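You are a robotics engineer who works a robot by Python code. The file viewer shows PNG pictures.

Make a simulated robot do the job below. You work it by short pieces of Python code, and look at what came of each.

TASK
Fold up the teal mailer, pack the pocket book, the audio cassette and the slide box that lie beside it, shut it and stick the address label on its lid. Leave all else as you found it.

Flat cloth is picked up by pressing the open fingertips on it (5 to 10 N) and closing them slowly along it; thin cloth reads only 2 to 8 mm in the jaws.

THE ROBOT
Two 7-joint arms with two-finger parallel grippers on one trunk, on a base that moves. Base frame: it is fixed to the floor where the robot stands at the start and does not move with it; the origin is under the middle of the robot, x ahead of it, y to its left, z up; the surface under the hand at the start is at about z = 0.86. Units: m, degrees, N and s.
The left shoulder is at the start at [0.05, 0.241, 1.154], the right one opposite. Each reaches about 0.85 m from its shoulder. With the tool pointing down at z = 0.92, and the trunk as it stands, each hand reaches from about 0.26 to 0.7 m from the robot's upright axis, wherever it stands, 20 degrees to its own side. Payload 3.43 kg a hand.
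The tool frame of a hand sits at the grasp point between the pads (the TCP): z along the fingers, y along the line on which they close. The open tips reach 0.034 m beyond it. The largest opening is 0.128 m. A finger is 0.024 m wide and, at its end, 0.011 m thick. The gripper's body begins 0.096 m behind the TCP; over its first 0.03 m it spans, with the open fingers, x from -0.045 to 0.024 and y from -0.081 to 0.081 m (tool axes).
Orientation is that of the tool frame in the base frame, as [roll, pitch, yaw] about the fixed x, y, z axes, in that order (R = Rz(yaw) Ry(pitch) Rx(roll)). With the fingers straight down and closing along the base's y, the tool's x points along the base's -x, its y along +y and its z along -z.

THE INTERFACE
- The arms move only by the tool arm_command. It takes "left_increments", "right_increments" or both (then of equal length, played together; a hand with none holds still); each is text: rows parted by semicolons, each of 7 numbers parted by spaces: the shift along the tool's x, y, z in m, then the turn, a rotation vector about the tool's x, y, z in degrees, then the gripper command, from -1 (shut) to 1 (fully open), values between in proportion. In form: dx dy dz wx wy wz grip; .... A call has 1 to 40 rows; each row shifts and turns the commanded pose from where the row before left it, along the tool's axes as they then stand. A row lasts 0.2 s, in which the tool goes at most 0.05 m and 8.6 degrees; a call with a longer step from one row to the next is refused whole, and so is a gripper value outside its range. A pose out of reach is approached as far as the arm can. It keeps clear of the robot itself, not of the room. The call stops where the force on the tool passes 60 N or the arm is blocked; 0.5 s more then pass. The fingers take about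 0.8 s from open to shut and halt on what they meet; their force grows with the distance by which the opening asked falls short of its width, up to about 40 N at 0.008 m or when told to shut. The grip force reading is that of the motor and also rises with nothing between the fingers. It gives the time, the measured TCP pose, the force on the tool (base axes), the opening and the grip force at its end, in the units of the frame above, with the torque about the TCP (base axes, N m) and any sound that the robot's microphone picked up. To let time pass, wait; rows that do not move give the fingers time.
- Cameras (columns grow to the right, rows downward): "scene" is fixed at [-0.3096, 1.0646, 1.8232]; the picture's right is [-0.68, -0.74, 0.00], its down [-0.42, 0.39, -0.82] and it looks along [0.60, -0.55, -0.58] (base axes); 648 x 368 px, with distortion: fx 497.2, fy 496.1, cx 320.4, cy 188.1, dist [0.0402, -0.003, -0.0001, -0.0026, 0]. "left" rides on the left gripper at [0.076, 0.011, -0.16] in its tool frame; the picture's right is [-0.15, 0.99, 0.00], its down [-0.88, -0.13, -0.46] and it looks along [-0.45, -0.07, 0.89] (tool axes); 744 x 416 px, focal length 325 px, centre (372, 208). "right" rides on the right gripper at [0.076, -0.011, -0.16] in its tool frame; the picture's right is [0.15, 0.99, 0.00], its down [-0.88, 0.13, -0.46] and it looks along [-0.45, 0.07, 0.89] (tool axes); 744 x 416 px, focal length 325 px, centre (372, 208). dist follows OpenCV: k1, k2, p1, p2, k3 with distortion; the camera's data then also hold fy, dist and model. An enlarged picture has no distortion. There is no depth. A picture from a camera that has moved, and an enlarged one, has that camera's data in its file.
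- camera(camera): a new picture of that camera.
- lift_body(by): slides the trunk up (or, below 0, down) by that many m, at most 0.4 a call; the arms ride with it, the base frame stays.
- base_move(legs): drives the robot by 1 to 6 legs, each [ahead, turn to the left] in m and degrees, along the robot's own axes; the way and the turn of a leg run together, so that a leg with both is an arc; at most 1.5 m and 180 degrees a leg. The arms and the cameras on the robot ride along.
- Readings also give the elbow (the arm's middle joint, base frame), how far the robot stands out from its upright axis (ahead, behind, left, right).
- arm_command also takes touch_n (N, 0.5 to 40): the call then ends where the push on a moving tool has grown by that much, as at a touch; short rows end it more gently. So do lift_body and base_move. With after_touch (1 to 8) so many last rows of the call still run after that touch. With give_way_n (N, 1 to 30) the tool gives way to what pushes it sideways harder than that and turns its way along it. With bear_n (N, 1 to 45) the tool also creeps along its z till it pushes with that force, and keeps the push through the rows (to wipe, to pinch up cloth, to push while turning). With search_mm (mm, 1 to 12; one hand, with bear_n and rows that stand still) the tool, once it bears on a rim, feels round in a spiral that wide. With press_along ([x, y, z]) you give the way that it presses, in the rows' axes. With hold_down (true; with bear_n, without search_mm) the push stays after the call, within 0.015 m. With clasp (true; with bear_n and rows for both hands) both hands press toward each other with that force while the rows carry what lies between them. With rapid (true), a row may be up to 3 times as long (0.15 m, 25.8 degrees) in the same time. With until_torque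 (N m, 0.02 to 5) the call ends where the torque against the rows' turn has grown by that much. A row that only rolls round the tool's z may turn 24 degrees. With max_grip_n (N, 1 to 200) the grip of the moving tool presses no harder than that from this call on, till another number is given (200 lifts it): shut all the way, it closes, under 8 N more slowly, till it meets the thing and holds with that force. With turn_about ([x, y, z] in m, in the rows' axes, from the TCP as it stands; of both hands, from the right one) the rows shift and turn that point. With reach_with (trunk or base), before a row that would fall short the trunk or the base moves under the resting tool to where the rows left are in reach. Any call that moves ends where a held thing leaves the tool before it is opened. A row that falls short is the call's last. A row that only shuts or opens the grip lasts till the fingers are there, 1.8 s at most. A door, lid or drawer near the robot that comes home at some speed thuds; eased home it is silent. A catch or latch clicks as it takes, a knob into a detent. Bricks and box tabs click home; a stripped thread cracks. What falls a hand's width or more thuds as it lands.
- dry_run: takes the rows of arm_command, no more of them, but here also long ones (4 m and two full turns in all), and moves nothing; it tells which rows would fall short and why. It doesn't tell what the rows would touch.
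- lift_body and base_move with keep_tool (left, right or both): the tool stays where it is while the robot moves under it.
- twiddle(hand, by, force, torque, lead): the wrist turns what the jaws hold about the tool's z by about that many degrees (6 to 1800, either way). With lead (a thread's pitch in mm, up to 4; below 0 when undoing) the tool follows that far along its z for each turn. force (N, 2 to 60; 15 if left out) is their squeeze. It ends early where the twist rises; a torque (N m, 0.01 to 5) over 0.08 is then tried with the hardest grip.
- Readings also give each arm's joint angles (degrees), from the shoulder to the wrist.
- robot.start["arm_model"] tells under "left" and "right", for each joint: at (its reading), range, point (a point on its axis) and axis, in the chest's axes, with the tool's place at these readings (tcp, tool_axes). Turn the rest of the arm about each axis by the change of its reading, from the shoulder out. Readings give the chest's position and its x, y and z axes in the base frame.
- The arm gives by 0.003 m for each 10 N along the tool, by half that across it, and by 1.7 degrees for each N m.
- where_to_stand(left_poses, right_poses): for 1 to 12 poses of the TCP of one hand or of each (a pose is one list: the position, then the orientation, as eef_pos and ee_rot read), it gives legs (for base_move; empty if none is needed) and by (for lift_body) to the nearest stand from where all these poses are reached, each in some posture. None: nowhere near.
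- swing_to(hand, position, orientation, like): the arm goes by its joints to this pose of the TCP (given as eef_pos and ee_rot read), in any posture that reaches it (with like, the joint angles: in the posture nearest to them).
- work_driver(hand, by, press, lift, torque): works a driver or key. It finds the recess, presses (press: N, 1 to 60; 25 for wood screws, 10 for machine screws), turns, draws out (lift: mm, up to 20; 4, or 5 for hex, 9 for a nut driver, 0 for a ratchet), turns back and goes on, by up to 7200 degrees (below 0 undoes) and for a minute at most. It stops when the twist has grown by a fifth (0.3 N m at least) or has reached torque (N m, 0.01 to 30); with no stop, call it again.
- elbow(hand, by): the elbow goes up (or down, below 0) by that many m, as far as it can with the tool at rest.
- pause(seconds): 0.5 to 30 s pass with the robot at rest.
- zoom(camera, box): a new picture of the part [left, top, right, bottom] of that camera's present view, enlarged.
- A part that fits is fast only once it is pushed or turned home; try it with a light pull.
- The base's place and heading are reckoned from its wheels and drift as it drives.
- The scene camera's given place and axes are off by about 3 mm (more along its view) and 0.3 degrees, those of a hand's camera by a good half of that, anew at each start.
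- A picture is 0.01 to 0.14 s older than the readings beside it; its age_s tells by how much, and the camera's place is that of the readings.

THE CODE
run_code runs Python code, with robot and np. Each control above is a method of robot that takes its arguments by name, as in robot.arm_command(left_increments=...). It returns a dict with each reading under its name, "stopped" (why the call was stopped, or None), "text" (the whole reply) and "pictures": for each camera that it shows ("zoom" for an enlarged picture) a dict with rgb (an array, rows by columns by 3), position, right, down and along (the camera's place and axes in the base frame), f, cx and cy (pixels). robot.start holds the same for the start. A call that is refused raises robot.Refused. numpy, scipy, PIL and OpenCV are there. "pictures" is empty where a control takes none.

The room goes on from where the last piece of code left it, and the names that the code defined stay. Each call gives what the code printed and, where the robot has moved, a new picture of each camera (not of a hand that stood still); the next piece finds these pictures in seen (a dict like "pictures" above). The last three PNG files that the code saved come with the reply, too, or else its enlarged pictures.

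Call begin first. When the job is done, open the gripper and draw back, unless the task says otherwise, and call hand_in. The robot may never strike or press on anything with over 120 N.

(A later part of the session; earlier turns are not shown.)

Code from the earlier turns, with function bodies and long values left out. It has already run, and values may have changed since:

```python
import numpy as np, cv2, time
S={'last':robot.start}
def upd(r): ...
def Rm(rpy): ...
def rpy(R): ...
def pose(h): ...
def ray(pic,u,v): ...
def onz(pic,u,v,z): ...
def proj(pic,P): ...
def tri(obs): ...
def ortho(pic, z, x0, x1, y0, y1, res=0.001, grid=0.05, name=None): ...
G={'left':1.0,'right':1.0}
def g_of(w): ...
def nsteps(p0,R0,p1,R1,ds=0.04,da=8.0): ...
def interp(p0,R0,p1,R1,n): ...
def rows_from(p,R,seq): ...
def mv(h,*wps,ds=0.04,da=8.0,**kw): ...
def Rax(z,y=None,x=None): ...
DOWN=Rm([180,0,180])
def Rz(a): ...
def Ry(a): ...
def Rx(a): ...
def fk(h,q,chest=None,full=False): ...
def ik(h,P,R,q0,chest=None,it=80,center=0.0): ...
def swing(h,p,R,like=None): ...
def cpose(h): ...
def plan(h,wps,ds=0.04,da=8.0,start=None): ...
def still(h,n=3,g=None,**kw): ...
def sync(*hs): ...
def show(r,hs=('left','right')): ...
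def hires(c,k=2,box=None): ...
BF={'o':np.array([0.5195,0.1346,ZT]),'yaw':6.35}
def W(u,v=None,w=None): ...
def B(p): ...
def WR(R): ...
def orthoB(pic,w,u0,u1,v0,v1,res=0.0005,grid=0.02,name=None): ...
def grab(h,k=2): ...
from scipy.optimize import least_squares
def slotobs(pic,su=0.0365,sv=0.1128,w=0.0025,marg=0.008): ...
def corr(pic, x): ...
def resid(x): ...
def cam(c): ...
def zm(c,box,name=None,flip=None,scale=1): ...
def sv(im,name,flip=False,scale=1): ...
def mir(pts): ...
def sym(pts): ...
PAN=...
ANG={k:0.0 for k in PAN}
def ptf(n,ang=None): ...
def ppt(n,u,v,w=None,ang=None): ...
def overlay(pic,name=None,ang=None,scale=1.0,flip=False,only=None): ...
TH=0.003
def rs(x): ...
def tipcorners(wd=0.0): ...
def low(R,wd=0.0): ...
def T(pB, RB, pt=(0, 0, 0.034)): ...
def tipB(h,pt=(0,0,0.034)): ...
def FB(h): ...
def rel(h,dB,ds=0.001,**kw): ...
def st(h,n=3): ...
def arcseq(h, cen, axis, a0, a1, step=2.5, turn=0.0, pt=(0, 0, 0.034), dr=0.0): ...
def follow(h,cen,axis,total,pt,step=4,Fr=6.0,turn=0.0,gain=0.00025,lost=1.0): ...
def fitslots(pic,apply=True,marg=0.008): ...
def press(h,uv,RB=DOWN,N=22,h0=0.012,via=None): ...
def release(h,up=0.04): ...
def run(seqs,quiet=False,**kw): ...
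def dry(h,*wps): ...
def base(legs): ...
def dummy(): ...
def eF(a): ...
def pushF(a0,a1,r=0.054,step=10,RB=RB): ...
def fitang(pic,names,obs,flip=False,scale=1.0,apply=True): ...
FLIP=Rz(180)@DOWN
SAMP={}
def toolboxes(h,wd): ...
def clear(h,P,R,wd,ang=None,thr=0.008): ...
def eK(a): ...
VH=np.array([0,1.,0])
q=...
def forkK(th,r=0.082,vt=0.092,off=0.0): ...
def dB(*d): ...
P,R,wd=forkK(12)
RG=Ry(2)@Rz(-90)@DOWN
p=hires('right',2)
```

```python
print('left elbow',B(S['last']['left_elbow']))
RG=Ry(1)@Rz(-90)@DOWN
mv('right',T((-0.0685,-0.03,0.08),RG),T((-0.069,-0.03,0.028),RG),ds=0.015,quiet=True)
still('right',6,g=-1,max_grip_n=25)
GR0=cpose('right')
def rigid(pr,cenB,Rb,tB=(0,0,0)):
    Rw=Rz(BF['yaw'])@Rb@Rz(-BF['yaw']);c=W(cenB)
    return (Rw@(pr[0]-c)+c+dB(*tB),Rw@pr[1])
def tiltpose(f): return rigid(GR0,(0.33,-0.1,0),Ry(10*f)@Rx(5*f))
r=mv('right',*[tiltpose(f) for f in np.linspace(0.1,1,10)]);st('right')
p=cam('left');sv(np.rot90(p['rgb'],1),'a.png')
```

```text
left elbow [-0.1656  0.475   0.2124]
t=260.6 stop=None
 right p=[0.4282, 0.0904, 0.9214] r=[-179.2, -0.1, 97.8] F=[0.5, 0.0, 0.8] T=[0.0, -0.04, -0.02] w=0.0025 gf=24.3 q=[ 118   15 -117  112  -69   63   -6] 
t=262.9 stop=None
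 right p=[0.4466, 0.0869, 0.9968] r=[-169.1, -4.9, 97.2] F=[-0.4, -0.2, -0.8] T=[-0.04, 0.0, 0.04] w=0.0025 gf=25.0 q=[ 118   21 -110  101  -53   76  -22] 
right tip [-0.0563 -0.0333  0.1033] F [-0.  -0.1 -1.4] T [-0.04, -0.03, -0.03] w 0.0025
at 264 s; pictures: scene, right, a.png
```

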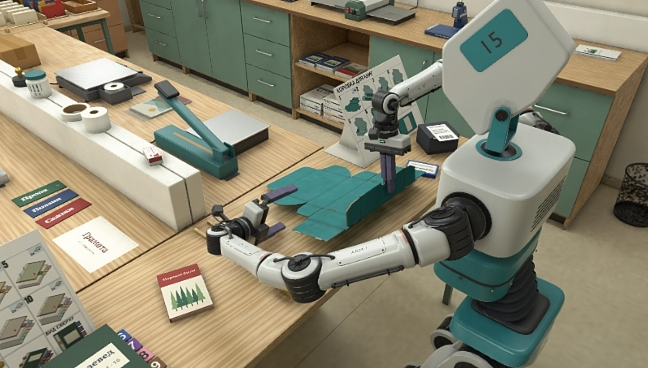

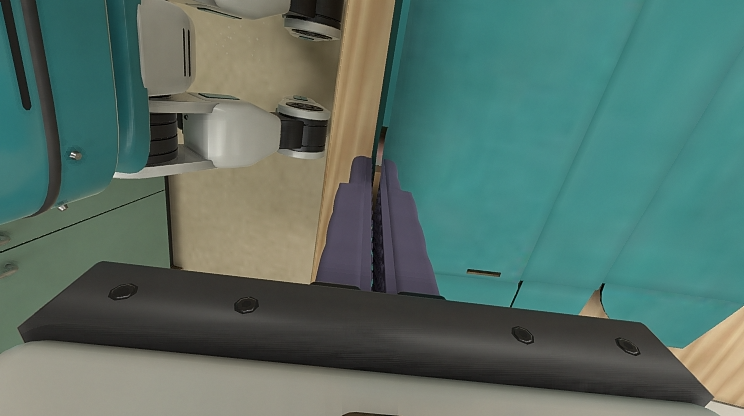

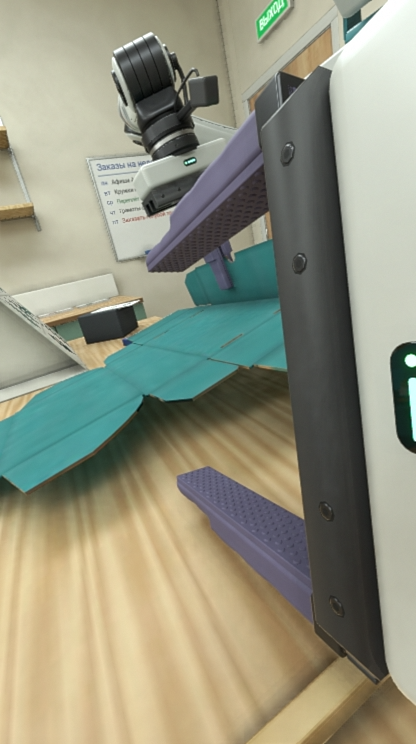

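```python
P,R,wd=forkK(12)
mv('left',(P+dB(0,0.12,0),R),quiet=True)
r=mv('left',(P,R),ds=0.008,touch_n=3,quiet=True);st('left')
p=cam('left');sv(np.rot90(p['rgb'],1),'a.png')
if not r['stopped']:
    r=mv('right',*[tiltpose(f) for f in np.linspace(0.9,0.1,9)],quiet=True);st('right');st('left')
    p=cam('left');sv(np.rot90(p['rgb'],1),'b.png')
```

```text
left tip [0.1367 0.0788 0.0771] F [-0.4  0.5 -0.1] T [0.02, 0.0, 0.0] w 0.128
right tip [-0.068  -0.0313  0.0363] F [ 0.8 -0.  -0.8] T [0.07, -0.06, -0.17] w 0.0025
left tip [0.1367 0.079  0.0769] F [ 0.2 -0.3 -0.7] T [0.01, 0.02, 0.01] w 0.128
at 274 s; pictures: scene, right, left, a.png, b.png
```

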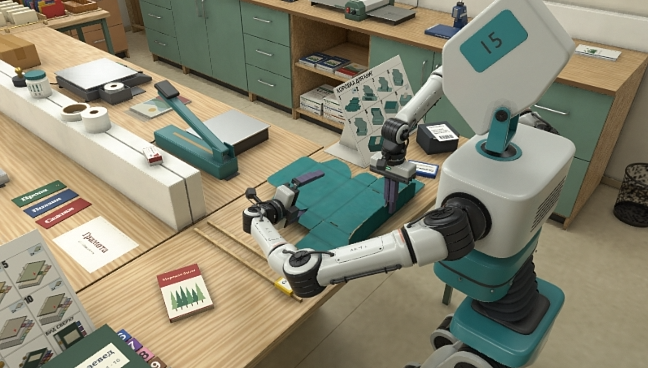

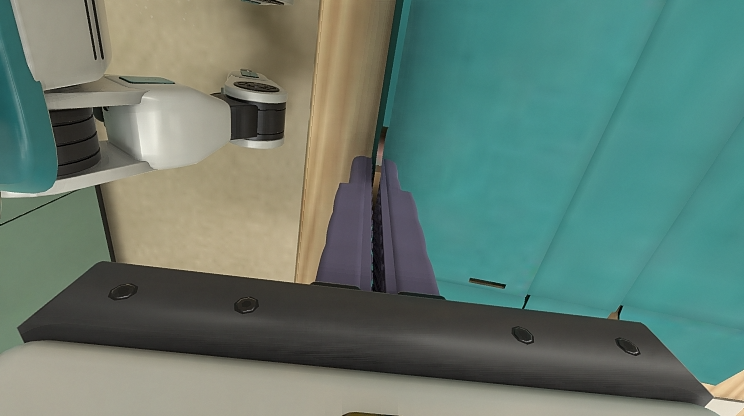

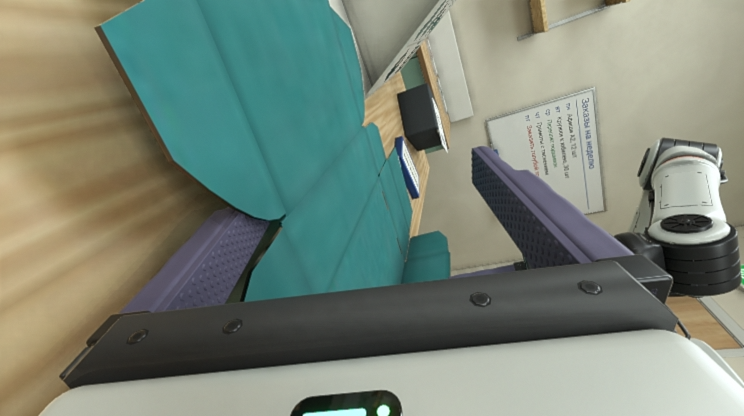

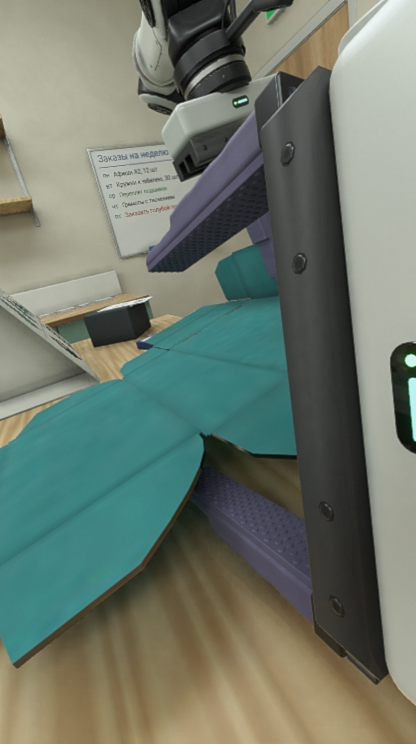

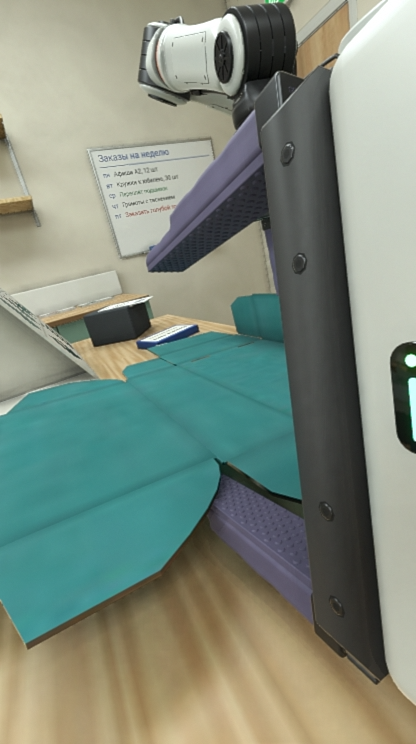

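```python
mv('right',tiltpose(0.02),quiet=True)
still('right',5,g=g_of(0.03),max_grip_n=200,quiet=True)
rel('right',[0,0,0.075],ds=0.02,quiet=True)
for u0,tl in ((0.001,35),(0.001,38),(0.008,41),(0.015,44),(0.025,47)):
    RB=Ry(-tl)@DOWN;a=dict(ANG);a['K']=130
    print(u0,tl,clear('right',*T((u0,0,0.003+0.012*np.sin(np.radians(tl))),RB),0.128,a))
mv('right',(*T((-0.03,-0.04,0.12),Rz(-45)@DOWN),1.0),T((-0.02,-0.03,0.10),DOWN),quiet=True);sync('right')
p=hires('right',2);overlay(p,'a.png',scale=0.7,flip=True)
dry('right',T((0.0,-0.02,0.08),Ry(-20)@DOWN),T((0.008,-0.02,0.012),Ry(-41)@DOWN))
```

```text
0.001 35 {'tip+/floor': 0.1, 'tip-/floor': 0.1, 'fin+/F': 6.8, 'fin-/F': 6.8, 'body/lid': -12.9, 'body/tuck': -15.1, 'wrist/tuck': -21.4, 'tip+/table': 3.0, 'tip-/table': 3.0}
0.001 38 {'tip+/floor': 0.3, 'tip-/floor': 0.3, 'fin+/F': 2.4, 'fin-/F': 2.4, 'body/lid': -5.1, 'body/tuck': -6.3, 'wrist/tuck': -10.3, 'tip+/table': 3.0, 'tip-/table': 3.0}
0.008 41 {'tip+/floor': 0.7, 'tip-/floor': 0.7, 'fin+/F': 3.2, 'fin-/F': 3.2, 'body/lid': -3.1, 'body/tuck': -2.7, 'wrist/tuck': -4.8, 'tip+/table': 3.0, 'tip-/table': 3.0}
0.015 44 {'tip+/floor': 0.2, 'tip-/floor': 0.2, 'fin+/F': 3.5, 'fin-/F': 3.5, 'body/lid': -1.6, 'body/tuck': 0.1, 'wrist/tuck': 0.2, 'tip+/table': 3.0, 'tip-/table': 3.0}
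0.025 47 {'tip+/floor': 0.5, 'tip-/floor': 0.5, 'fin+/F': 5.4, 'fin-/F': 5.4, 'body/lid': -2.5, 'body/tuck': 1.1, 'wrist/tuck': 2.8, 'tip+/table': 3.0, 'tip-/table': 3.0}
right sync diff mm [ 0.6502 -0.1766  1.    ] deg [0.1578 0.3242 0.1291]
every row is in reach
at 281 s; pictures: scene, right, a.png
```

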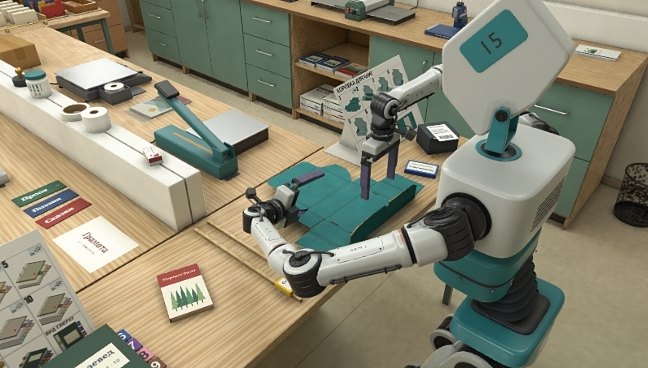

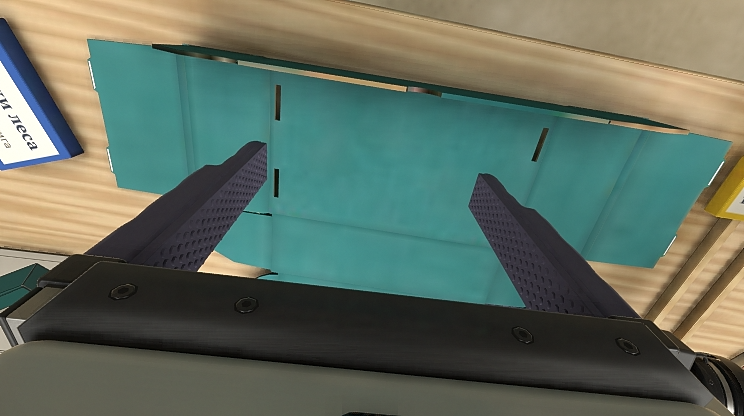

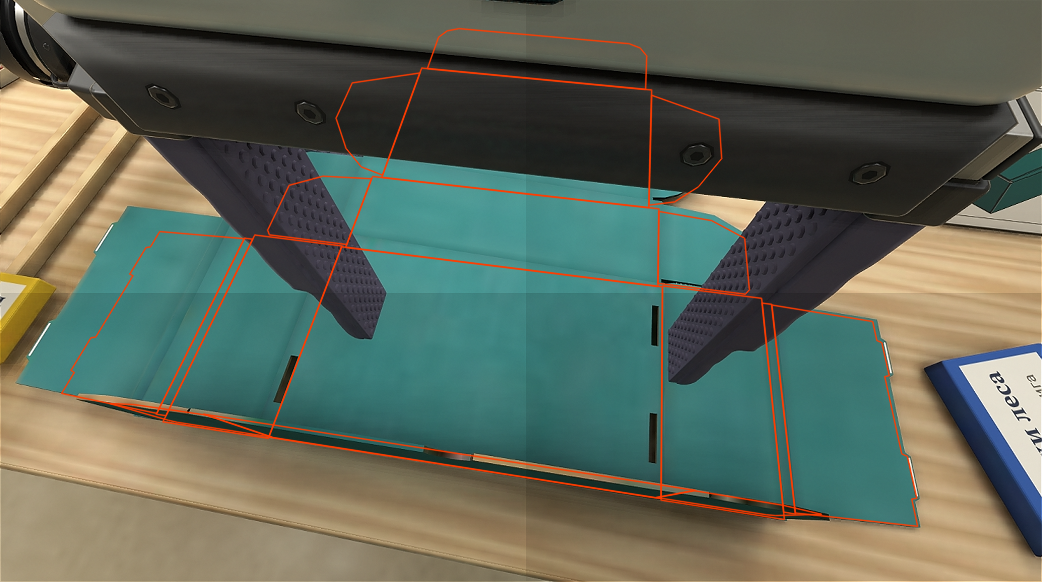

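```python
RH=Ry(-42)@DOWN
mv('right',T((0.0,-0.028,0.08),Ry(-20)@DOWN),T((0.012,-0.028,0.035),RH),quiet=True);sync('right')
mv('right',T((0.012,-0.028,0.0125),RH),ds=0.004,quiet=True);st('right');st('left')
still('right',10,bear_n=25,hold_down=True,press_along=[float(x) for x in RH.T@np.array([0,0,-1.])],quiet=True);print(tipB('right'),FB('right'))
def sweepK(a0,a1,step=10,sub=2.5):
    prev=a0
    for a in np.linspace(a0,a1,int(np.ceil(abs(a1-a0)/step))+1)[1:]:
        seq=[]
        for x in np.linspace(prev,a,int(np.ceil(abs(a-prev)/sub))+1)[1:]:
            P,R,wd=forkK(x);seq.append((P,R,g_of(wd)))
        rr=run({'left':seq+[seq[-1]]*3},quiet=True);prev=a
        F=FB('left');print('%.0f'%a,'Ft %.1f Fr %.1f Fv %.1f'%(-F@eK(a)[1],F@eK(a)[0],F[1]),'w',rr['left_gripper_width'],'right',FB('right').round(1))
        if rr['stopped'] or np.linalg.norm(F)>16: return False
    return True
sweepK(12,55)
p=cam('left');sv(np.rot90(p['rgb'],1),'a.png')
```

```text
right sync diff mm [ 0.8504 -2.0933 -0.7669] deg [ 0.1136 -0.2874  0.0968]
right tip [ 0.0116 -0.0259  0.0144] F [ 1.5 -2.3  5. ] T [0.09, -0.1, -0.06] w 0.1279
left tip [0.1356 0.078  0.078 ] F [-0.2  0.4 -2.7] T [-0.07, 0.12, 0.05] w 0.128
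[ 0.0123 -0.0266  0.0102] [-2.232  -3.8364 25.3   ]
21 Ft 3.8 Fr -1.7 Fv 0.8 w 0.128 right [-2.  -3.6 25.7]
29 Ft 4.2 Fr 0.3 Fv 1.6 w 0.1185 right [-1.9 -4.8 25.9]
38 Ft 2.9 Fr 1.0 Fv 0.3 w 0.0974 right [-1.6 -3.  25.6]
46 Ft 3.8 Fr -0.2 Fv -0.9 w 0.0754 right [-1.8 -4.3 25.3]
55 Ft 3.6 Fr -0.4 Fv -0.2 w 0.0549 right [-1.4 -3.8 25.1]
at 296 s; pictures: scene, right, left, a.png
```

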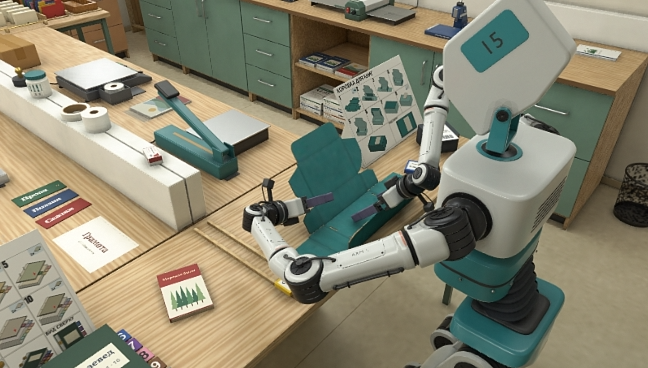

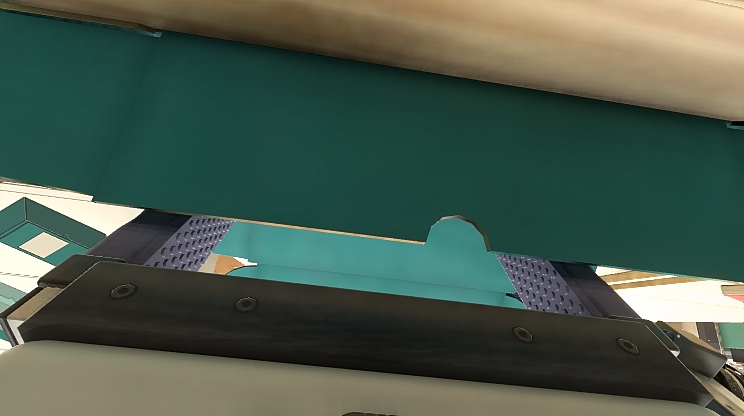

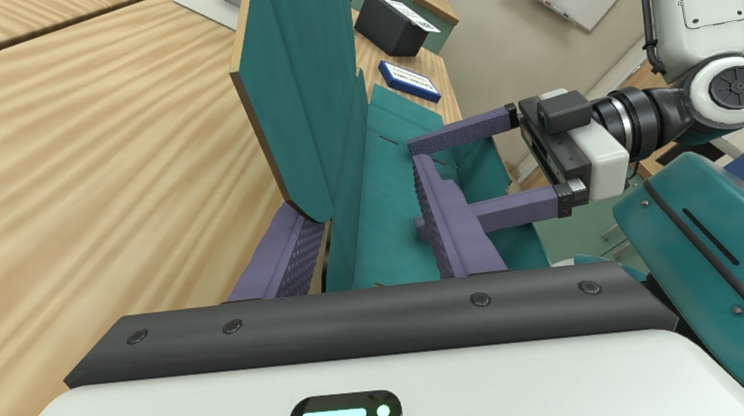

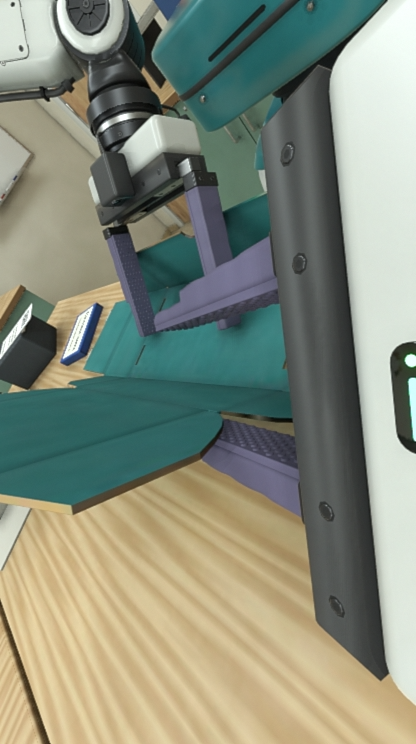

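```python
ok=sweepK(55,115,step=15)
if ok: ok=sweepK(115,131,step=4)
p=zm('scene',[250,110,450,270],'a.png')
if ok: sweepK(131,80,step=10)
p=zm('scene',[250,90,450,270],'b.png')
```

```text
70 Ft 2.8 Fr 0.5 Fv 0.1 w 0.0306 right [-1.7 -3.9 25.9]
85 Ft 2.3 Fr -0.6 Fv 1.1 w 0.0301 right [-1.9 -3.1 25.2]
100 Ft 2.1 Fr -0.7 Fv -0.3 w 0.0301 right [-2.  -5.2 25. ]
115 Ft 2.5 Fr 1.4 Fv -0.2 w 0.0302 right [-1.3 -3.9 23.9]
119 Ft 4.1 Fr -0.3 Fv 0.0 w 0.0302 right [-2.  -3.5 24.9]
123 Ft 2.2 Fr 0.7 Fv 1.5 w 0.0302 right [-1.6 -3.8 24.7]
127 Ft 2.6 Fr -0.4 Fv -0.7 w 0.0302 right [-0.5 -2.9 23.9]
131 Ft 5.3 Fr -0.5 Fv -0.3 w 0.0307 right [-2.3 -3.4 24. ]
122 Ft 2.1 Fr -1.2 Fv 1.2 w 0.0299 right [-0.9 -3.7 25.1]
114 Ft 1.8 Fr 0.2 Fv -0.3 w 0.03 right [-2.4 -4.3 25.4]
106 Ft 0.2 Fr -0.9 Fv -0.3 w 0.03 right [-2.7 -3.9 24.9]
97 Ft 0.9 Fr -0.4 Fv -0.7 w 0.03 right [-2.1 -3.5 24.5]
88 Ft 0.2 Fr -0.2 Fv -0.0 w 0.0299 right [-0.9 -3.2 23.5]
80 Ft 0.1 Fr 0.3 Fv 1.0 w 0.0299 right [-0.9 -4.  24.6]
at 317 s; pictures: scene, left, a.png, b.png
```

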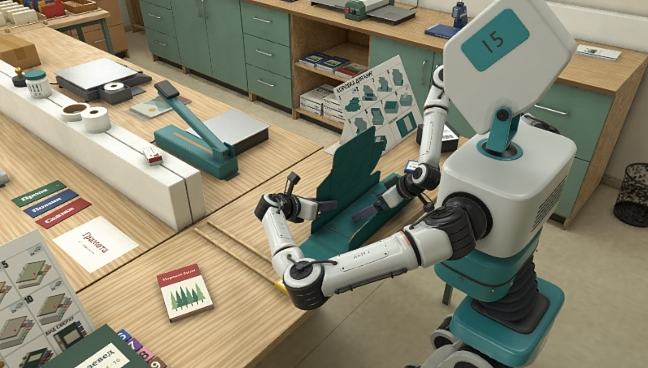

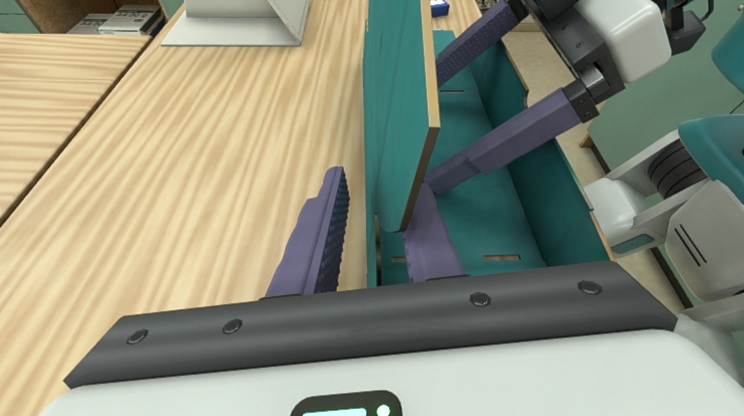

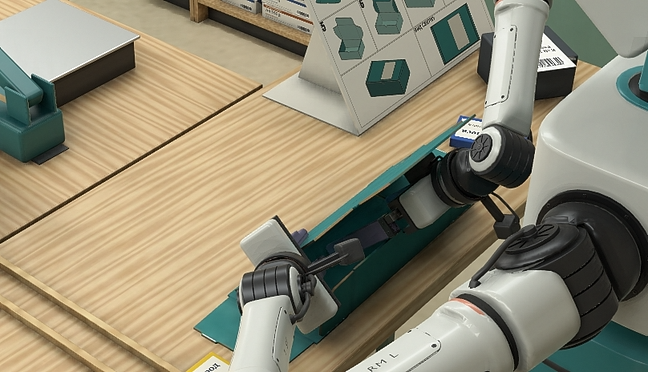

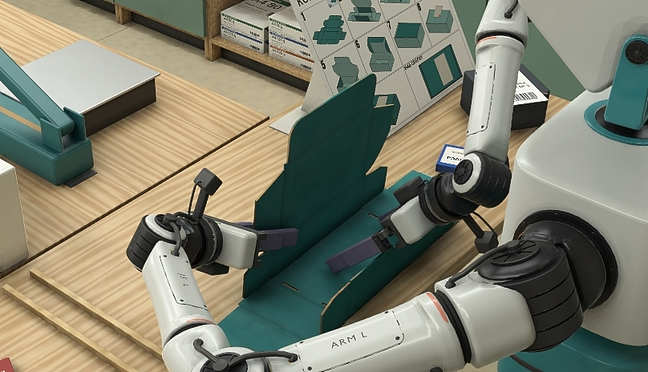

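```python
P,R,wd=forkK(86);mv('left',(P,R,g_of(0.045)),quiet=True)
mv('left',(P-R[:,2]*0.10,R),ds=0.015,quiet=True)
RV=Rax([0,-0.85,-0.55],y=[-1,0,0])
mv('left',(*T((0.0,0.22,0.10),RV),1.0),quiet=True);sync('left')
ANG['K']=92;ANG['F']=91
p=hires('left',2);overlay(p,'a.png',scale=0.9)
```

```text
left sync diff mm [-0.6925 -1.2991 -0.2705] deg [ 0.2604 -0.5165 -0.3317]
at 322 s; pictures: scene, left, a.png
```

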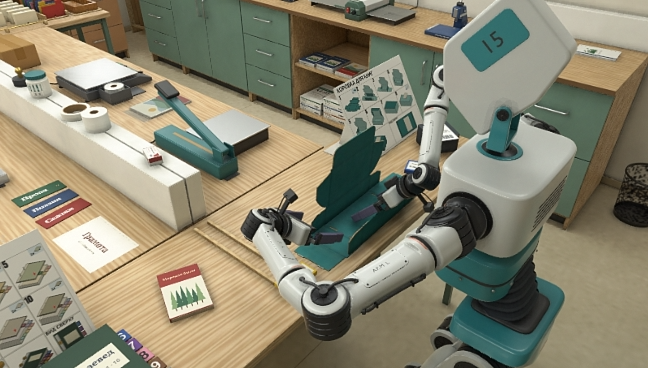

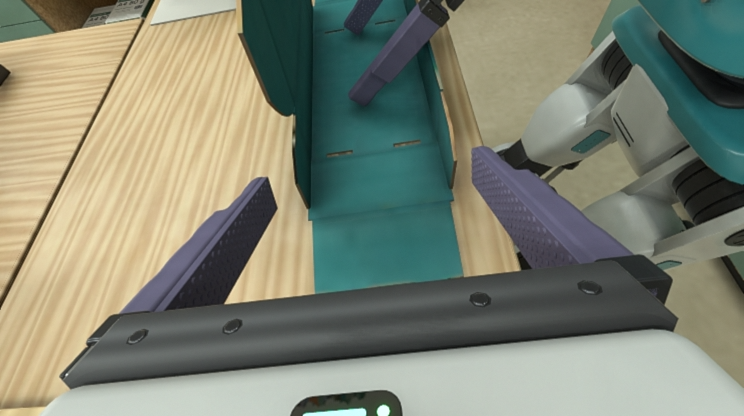

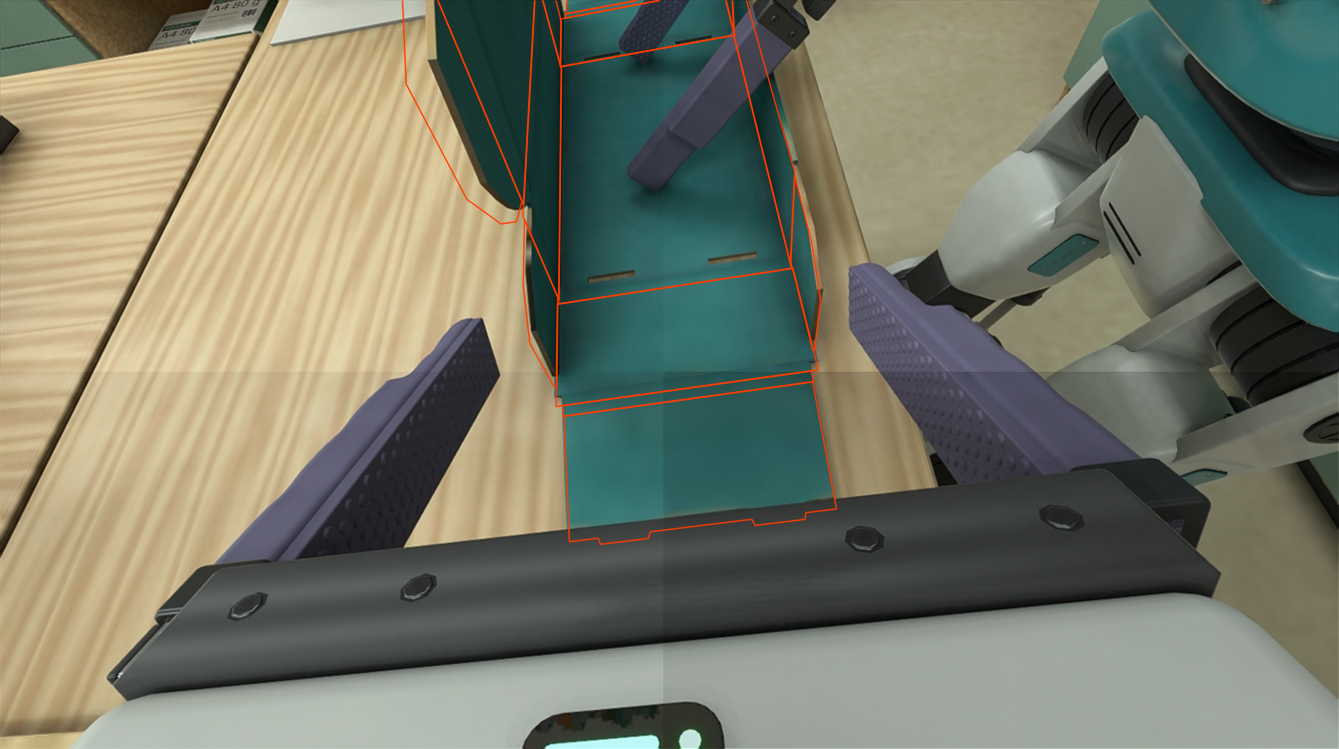

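```python
def fitpose(pic,obs,flip=False,scale=1.0,names=(),apply=True):
    H,Wd=pic['rgb'].shape[:2];o0,y0=BF['o'].copy(),BF['yaw']
    def f(x):
        a=dict(ANG);a.update(dict(zip(names,x[3:])));r=[]
        for n,uv,px in obs:
            q=np.array(px,float)/scale
            if flip: q=np.array([Wd,H])-q
            Pb=ppt(n,uv[0],uv[1],uv[2] if len(uv)>2 else None,a)
            r+=list(proj(pic,W(Rz(x[2])@Pb+[x[0],x[1],0]))[0]-q)
        return np.array(r)
    s=least_squares(f,[0,0,0]+[ANG[n] for n in names],x_scale=[0.001,0.001,1]+[1]*len(names));print(s.x,'res',s.fun.round(1))
    if apply: BF['o']=W(s.x[0],s.x[1],0);BF['yaw']+=s.x[2];ANG.update(dict(zip(names,s.x[3:])))
SL=lambda a,b:('floor',(a*0.0363,b*0.112,0.003))
fitpose(p,[(*SL(1,1),(611,276)),(*SL(-1,1),(733,258)),(*SL(1,-1),(602,56)),(*SL(-1,-1),(694,39))],scale=0.9)
ANG['K']=93;ANG['dL']=6
def pushpose(n,a,cpt,RB,ang=None,wd=0.0,gap=0.0):
    A=dict(ANG if ang is None else ang);A[n]=a
    Rp,t=ptf(n,A);nn=Rp[:,2];C=Rp@np.array([cpt[0],cpt[1],0.0])+t
    sup=((tipcorners(wd)-[0,0,0.034])@RB.T@nn).max()-0.001
    return T(C-nn*(sup+gap),RB),A
def check(h,poses,q=None,thr=0.006):
    q=np.array(S['last'][h+'_joint angles']) if q is None else q
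    for lab,(P,R),wd,A in poses:
        q,e1,e2=ik(h,P,R,q)
        print(lab,q.round(0),'IKERR %.4f %.1f'%(e1,e2) if e1>0.001 or e2>0.5 else '',clear(h,P,R,wd,A,thr))
RV=Rax([0,-0.82,-0.57],y=[-1,0,0])
for n,c in (('eFL',(-0.10,0.16)),('eKL',(0.10,0.16))):
    ps=[]
    for a in (0,30,60,90,110,130):
        pr,A=pushpose(n,a,c,RV);ps.append(((n,a),pr,0.0,A))
    check('left',ps)
print(B(S['last']['left_elbow']))
```

```text
[-0.0007 -0.0071 -0.2748] res [ 1.2 -0.7 -1.4 -0.8  1.2  1.  -0.6  1.9]
('eFL', 0) [ 50.  82. -70. 122. -49.  48. -76.]  {'tip-/eFL': -0.9}
('eFL', 30) [ 52.  79. -69. 117. -50.  51. -76.]  {'tip-/eFL': -0.4}
('eFL', 60) [ 53.  74. -69. 113. -52.  52. -73.]  {'tip+/eFL': 4.6, 'tip-/eFL': -0.4}
('eFL', 90) [ 55.  69. -70. 112. -56.  51. -68.]  {'tip+/eFL': -0.2, 'tip-/eFL': -0.4}
('eFL', 110) [ 56.  67. -70. 113. -58.  50. -65.]  {'tip+/eFL': 0.1, 'tip-/eFL': 3.1}
('eFL', 130) [ 56.  66. -71. 114. -60.  48. -63.]  {'tip+/eFL': -0.2}
('eKL', 0) [ 61.  56. -68.  84. -52.  66. -77.]  {'tip+/eKL': -0.9}
('eKL', 30) [ 59.  60. -68.  91. -52.  63. -76.]  {'tip+/eKL': -0.1}
('eKL', 60) [ 58.  62. -68.  97. -53.  60. -74.]  {'tip+/eKL': 0.1, 'tip-/eKL': 4.9}
('eKL', 90) [ 58.  62. -69. 101. -55.  56. -70.]  {'tip+/eKL': 0.1, 'tip-/eKL': 0.3}
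('eKL', 110) [ 58.  61. -70. 102. -57.  54. -68.]  {'tip+/eKL': 3.4, 'tip-/eKL': 0.2}
('eKL', 130) [ 59.  59. -71. 102. -58.  54. -66.]  {'tip-/eKL': 0.2}
[-0.2804  0.556   0.2594]
at 322 s; pictures: none, as the robot has not moved
```

```python
def sweep(h,n,a0,a1,cpt,RB,step=15,sub=4,Fmax=10,verbose=True):
    prev=a0;out=[]
    for a in np.linspace(a0,a1,int(np.ceil(abs(a1-a0)/step))+1)[1:]:
        seq=[]
        for x in np.linspace(prev,a,int(np.ceil(abs(a-prev)/sub))+1)[1:]:
            (P,R),A=pushpose(n,x,cpt,RB(x) if callable(RB) else RB);seq.append((P,R,G[h]))
        rr=run({h:seq+[seq[-1]]*3},quiet=True);prev=a
        F=FB(h);nn=ptf(n,A)[0][:,2];out.append('%.0f:%.1f/%.1f'%(a,-F@nn,np.linalg.norm(F)))
        if rr['stopped'] or np.linalg.norm(F)>Fmax: print(n,' '.join(out),'HALT',F);return False
    print(n,' '.join(out));return True
c=(-0.10,0.16)
(P,R),_=pushpose('eFL',-12,c,RV)
mv('left',(P+dB(0,0.08,0.04),R,-1),(P+dB(0,0.05,0),R),(P,R),quiet=True);sync('left')
if sweep('left','eFL',-12,122,c,RV): sweep('left','eFL',122,60,c,RV,step=31)
ANG['eFL']=85
p=cam('left');overlay(p,'a.png',scale=1.6)
```

```text
left sync diff mm [ 1.6068  0.5852 -0.4813] deg [-0.2327  0.1983  0.2756]
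eFL 3:0.2/1.0 18:1.1/1.2 33:6.7/7.0 48:15.0/15.2 HALT [-9.2594 11.7899  2.3   ]
at 331 s; pictures: scene, right, left, a.png
```

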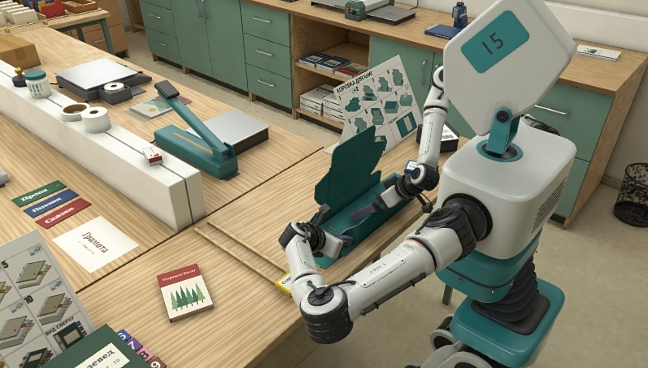

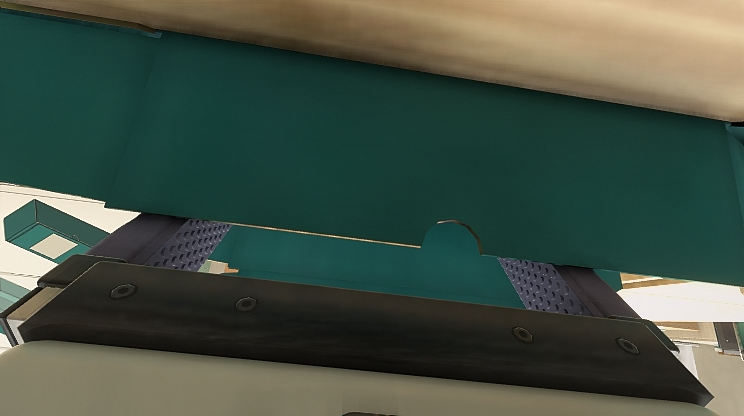

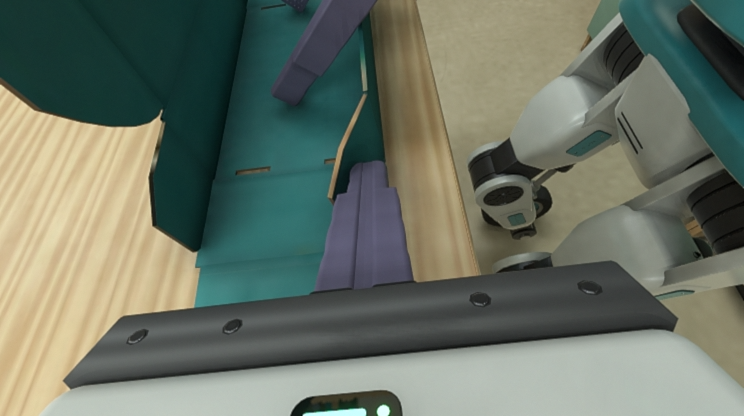

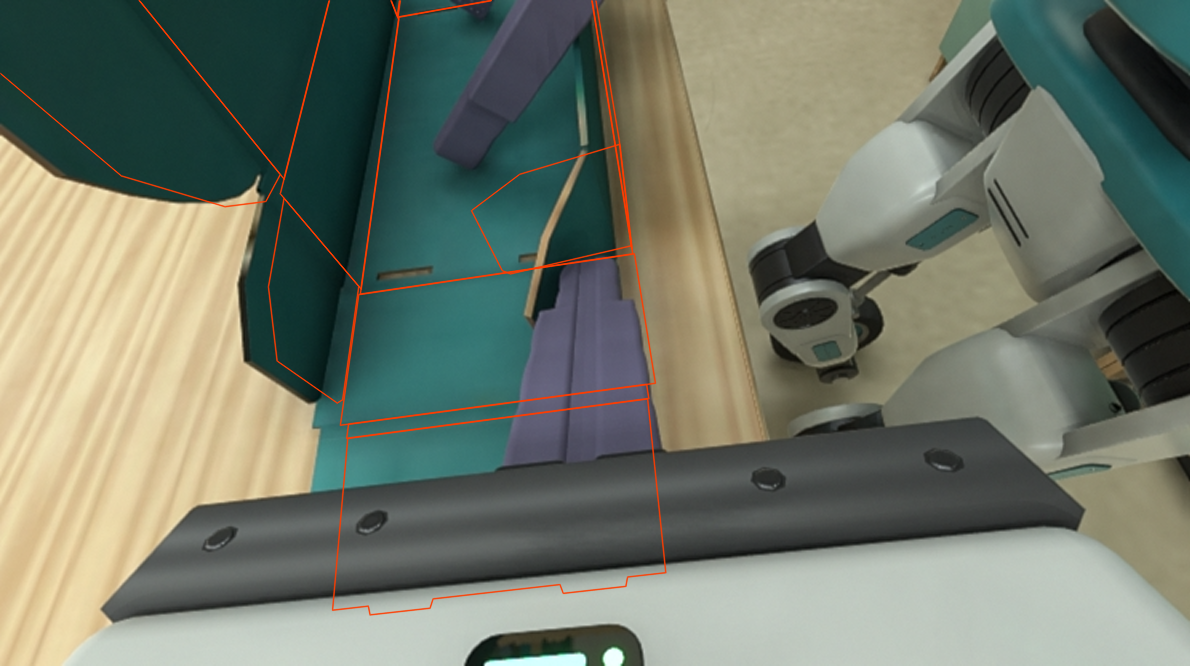

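```python
ANG['eFL']=0
sweep('left','eFL',48,-5,c,RV,step=55,Fmax=20)
P,R=cpose('left');mv('left',(P+dB(0,0.05,0.04),R),(*T((0.0,0.21,0.07),RV),1.0),quiet=True);sync('left')
p=hires('left',2);ANG['eFL']=10;overlay(p,'a.png',scale=0.9)
pr=hires('right',2);overlay(pr,'b.png',scale=0.7,flip=True)
```

```text
eFL -5:0.4/0.9
left sync diff mm [-0.5578 -1.384   0.4938] deg [-0.0189  0.1126  0.0402]
at 337 s; pictures: scene, left, a.png, b.png
```

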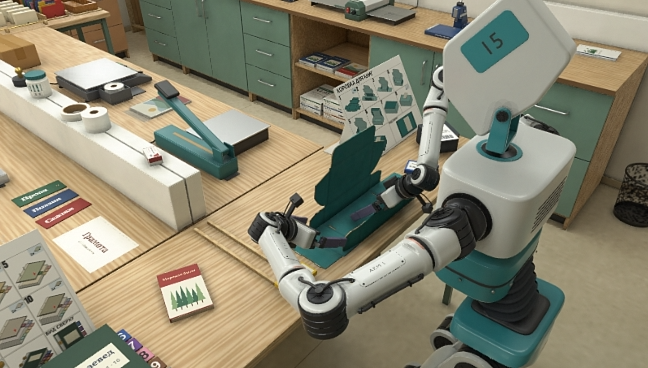

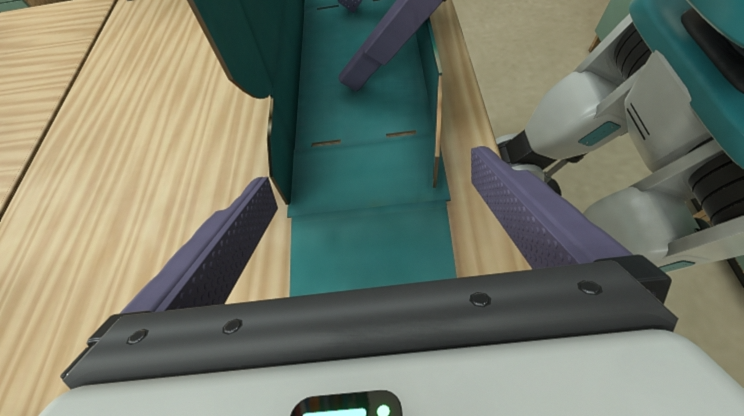

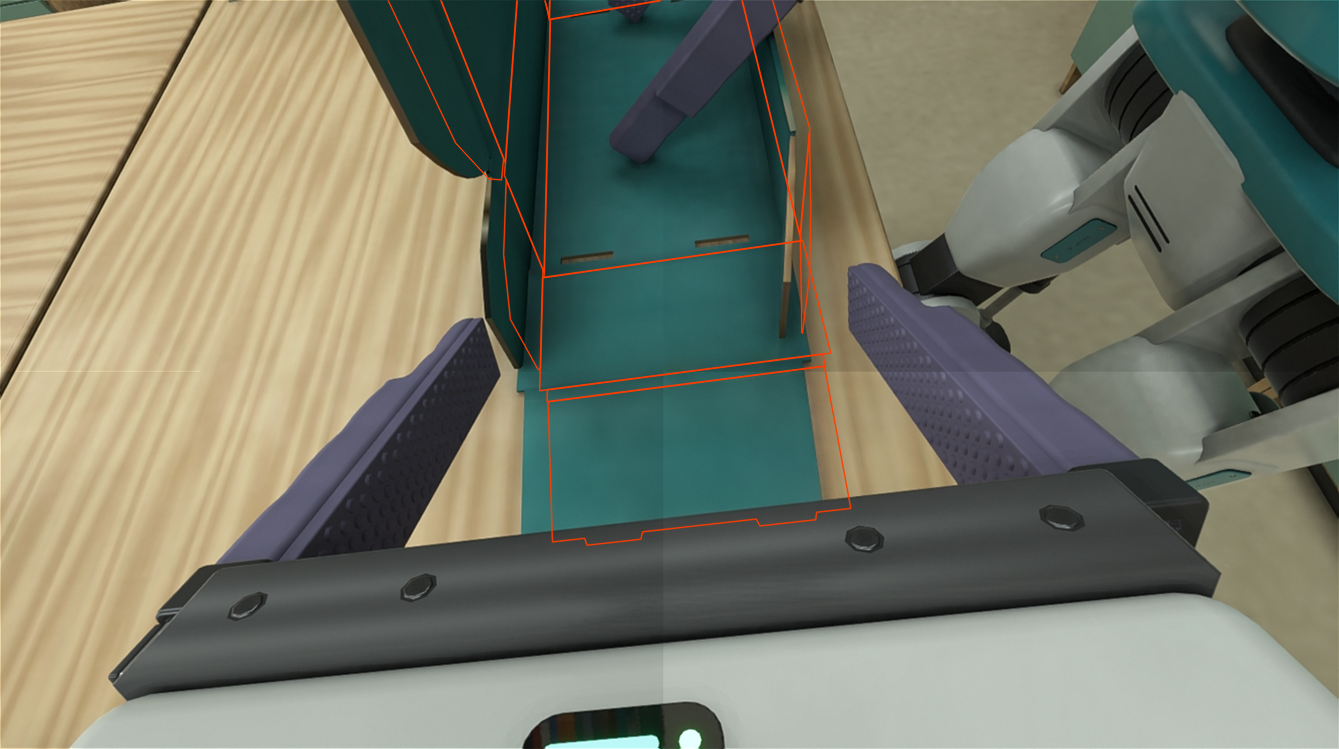

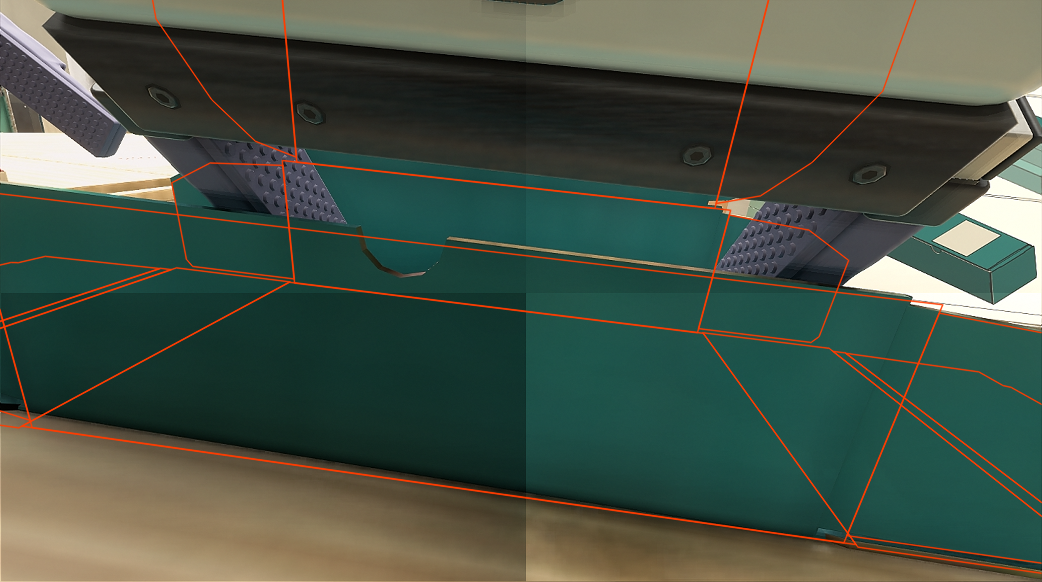

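```python
def fitm(sets,names=(),apply=True,pose_=True):
    def f(x):
        a=dict(ANG);a.update(dict(zip(names,x[3:])));r=[]
        for pic,flip,scale,obs in sets:
            H,Wd=pic['rgb'].shape[:2]
            for n,uv,px in obs:
                q=np.array(px,float)/scale
                if flip: q=np.array([Wd,H])-q
                Pw=W(Rz(x[2])@ppt(n,uv[0],uv[1],uv[2] if len(uv)>2 else None,a)+[x[0],x[1],0])
                r+=list((proj(pic,Pw)[0]-q)/pic['f']*((Pw-pic['position'])@pic['along'])*1000)
        if not pose_: r+=list(np.array(x[:3])*[1e5,1e5,100])
        return np.array(r)
    s=least_squares(f,[0,0,0]+[ANG[n] for n in names],x_scale=[0.001,0.001,1]+[1]*len(names));print(s.x[:3],dict(zip(names,s.x[3:].round(1).tolist())),'res mm',s.fun.round(1))
    if apply: BF['o']=W(s.x[0],s.x[1],0);BF['yaw']+=s.x[2];ANG.update(dict(zip(names,s.x[3:])))
fitm([(p,False,0.9,[(*SL(1,1),(587,258)),(*SL(-1,1),(722,241)),('SL',(0.0703,0.188,0.003),(518,391)),('SL',(-0.0703,0.188,0.003),(810,356)),('F',(-0.138,0.1158),(793,133)),('K',(0.1385,0.1158),(488,177)),('eFL',(-0.076,0.18),(783,336)),('eKL',(0.076,0.18),(519,367)),('eKL',(0.12,0.18),(488,317)),('dL',(0.198,0.167),(412,143))]),
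 (pr,True,0.7,[('F',(-0.138,-0.1158),(911,296)),('F',(-0.138,0),(403,232)),('K',(0.1385,-0.1158),(724,210))])],['F','K','eFL','eKL','dL'])
overlay(p,'a.png',scale=0.9)
```

```text
[ 0.0058  0.0012 -1.3303] {'F': 90.4, 'K': 93.0, 'eFL': 9.8, 'eKL': 0.4, 'dL': 2.0} res mm [ 0.6  0.8 -0.3  1.   0.2  0.   0.2  1.5 -0.   1.3 -0.9  0.3 -0.1  2.1  0.1  2.2  0.3  2.   0.2  1.9 -2.4 -0.9 -5.3 -1.7 -2.4  0.1]
at 337 s; pictures: a.png
```

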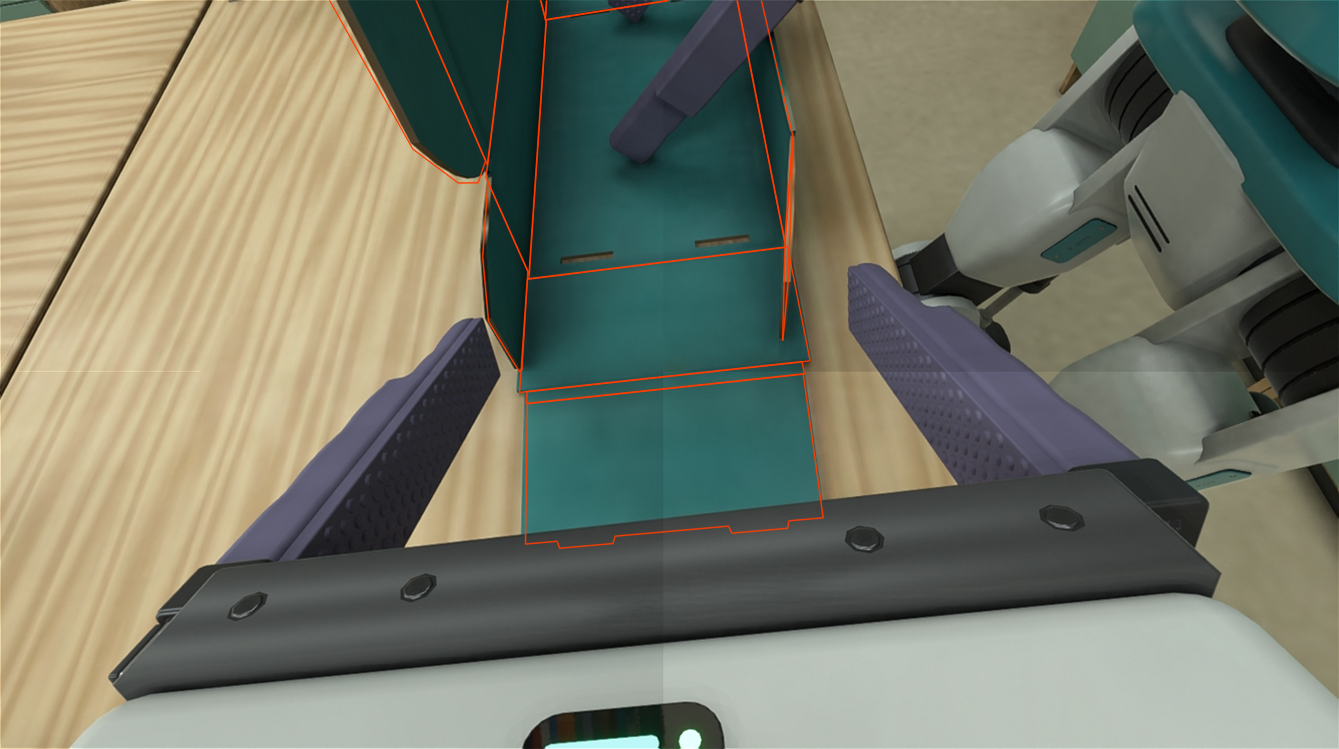

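```python
def sweep(h,n,a0,a1,cpt,RB,step=15,sub=4,Fmax=10):
    prev=a0;out=[]
    for a in np.linspace(a0,a1,int(np.ceil(abs(a1-a0)/step))+1)[1:]:
        seq=[]
        for x in np.linspace(prev,a,int(np.ceil(abs(a-prev)/sub))+1)[1:]:
            (P,R),A=pushpose(n,x,cpt(x) if callable(cpt) else cpt,RB(x) if callable(RB) else RB);seq.append((P,R,G[h]))
        rr=run({h:seq+[seq[-1]]*3},quiet=True);prev=a
        F=FB(h);nn=ptf(n,A)[0][:,2];out.append('%.0f:%.1f/%.1f'%(a,-F@nn,np.linalg.norm(F)))
        if rr['stopped'] or np.linalg.norm(F)>Fmax: print(n,' '.join(out),'HALT',F);SW['a']=a;return False
    print(n,' '.join(out));SW['a']=a1;return True
SW={}
def Rside(s,el):
    e=np.radians(el);return Rax([0,-s*np.cos(e),-np.sin(e)],y=[-s,0,0])
def cear(su,s,hh=0.0115): return lambda x:(su*(0.0695+hh),s*(0.1158+np.interp(x,[30,80],[0.060,0.048])))
RE=Rside(1,55);c=cear(-1,1)
check('left',[(a,pushpose('eFL',a,c(a),RE)[0],0.0,pushpose('eFL',a,c(a),RE)[1]) for a in (0,45,90,125)])
(P,R),_=pushpose('eFL',-5,c(0),RE)
dry('left',(P+dB(0,0.03,0.05),R),(P,R),pushpose('eFL',125,c(125),RE)[0])
mv('left',(P+dB(0,0.04,0.06),R,-1),(P+dB(0,0.02,0.02),R),(P,R),quiet=True);sync('left')
if sweep('left','eFL',-5,122,c,RE,step=11,Fmax=6): sweep('left','eFL',122,60,c,RE,step=31)
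ANG['eFL']=85
p=cam('left');overlay(p,'a.png',scale=1.5)
```

```text
0 [ 66.  76. -76. 125. -74.  61. -48.]  {'tip-/eFL': -1.0, 'tip-/SL': 3.3, 'tip-/pL': 4.8, 'tip+/table': 6.2, 'tip-/table': 6.2}
45 [ 67.  68. -75. 117. -74.  63. -49.]  {'tip-/eFL': 0.9, 'tip+/SL': 3.5, 'tip-/SL': 3.5, 'tip+/table': 5.9, 'tip-/table': 5.9}
90 [ 69.  60. -76. 114. -78.  63. -43.]  {'tip+/eFL': 0.3, 'tip-/eFL': 0.3, 'tip+/SL': 3.2, 'tip-/SL': 3.2, 'tip+/table': 5.8, 'tip-/table': 5.8}
125 [ 70.  56. -77. 114. -81.  62. -38.]  {'tip+/floor': 2.9, 'tip-/floor': 2.9, 'tip+/eFL': 0.4, 'tip-/eFL': 5.7, 'body/dL': -1.3, 'tip+/table': 5.8, 'tip-/table': 5.8}
every row is in reach
left sync diff mm [-0.5735  1.9451 -0.7646] deg [ 0.0258 -0.2444  0.1067]
eFL 6:0.1/0.6 16:1.0/1.1 27:1.9/1.9 37:1.4/1.5 48:0.2/0.7 58:1.4/2.0 69:0.3/0.7 80:1.1/1.1 90:1.0/1.7 101:0.9/1.5 111:1.4/1.9 122:1.1/1.6
eFL 91:0.4/1.0 60:0.7/1.6
at 360 s; pictures: scene, left, a.png
```

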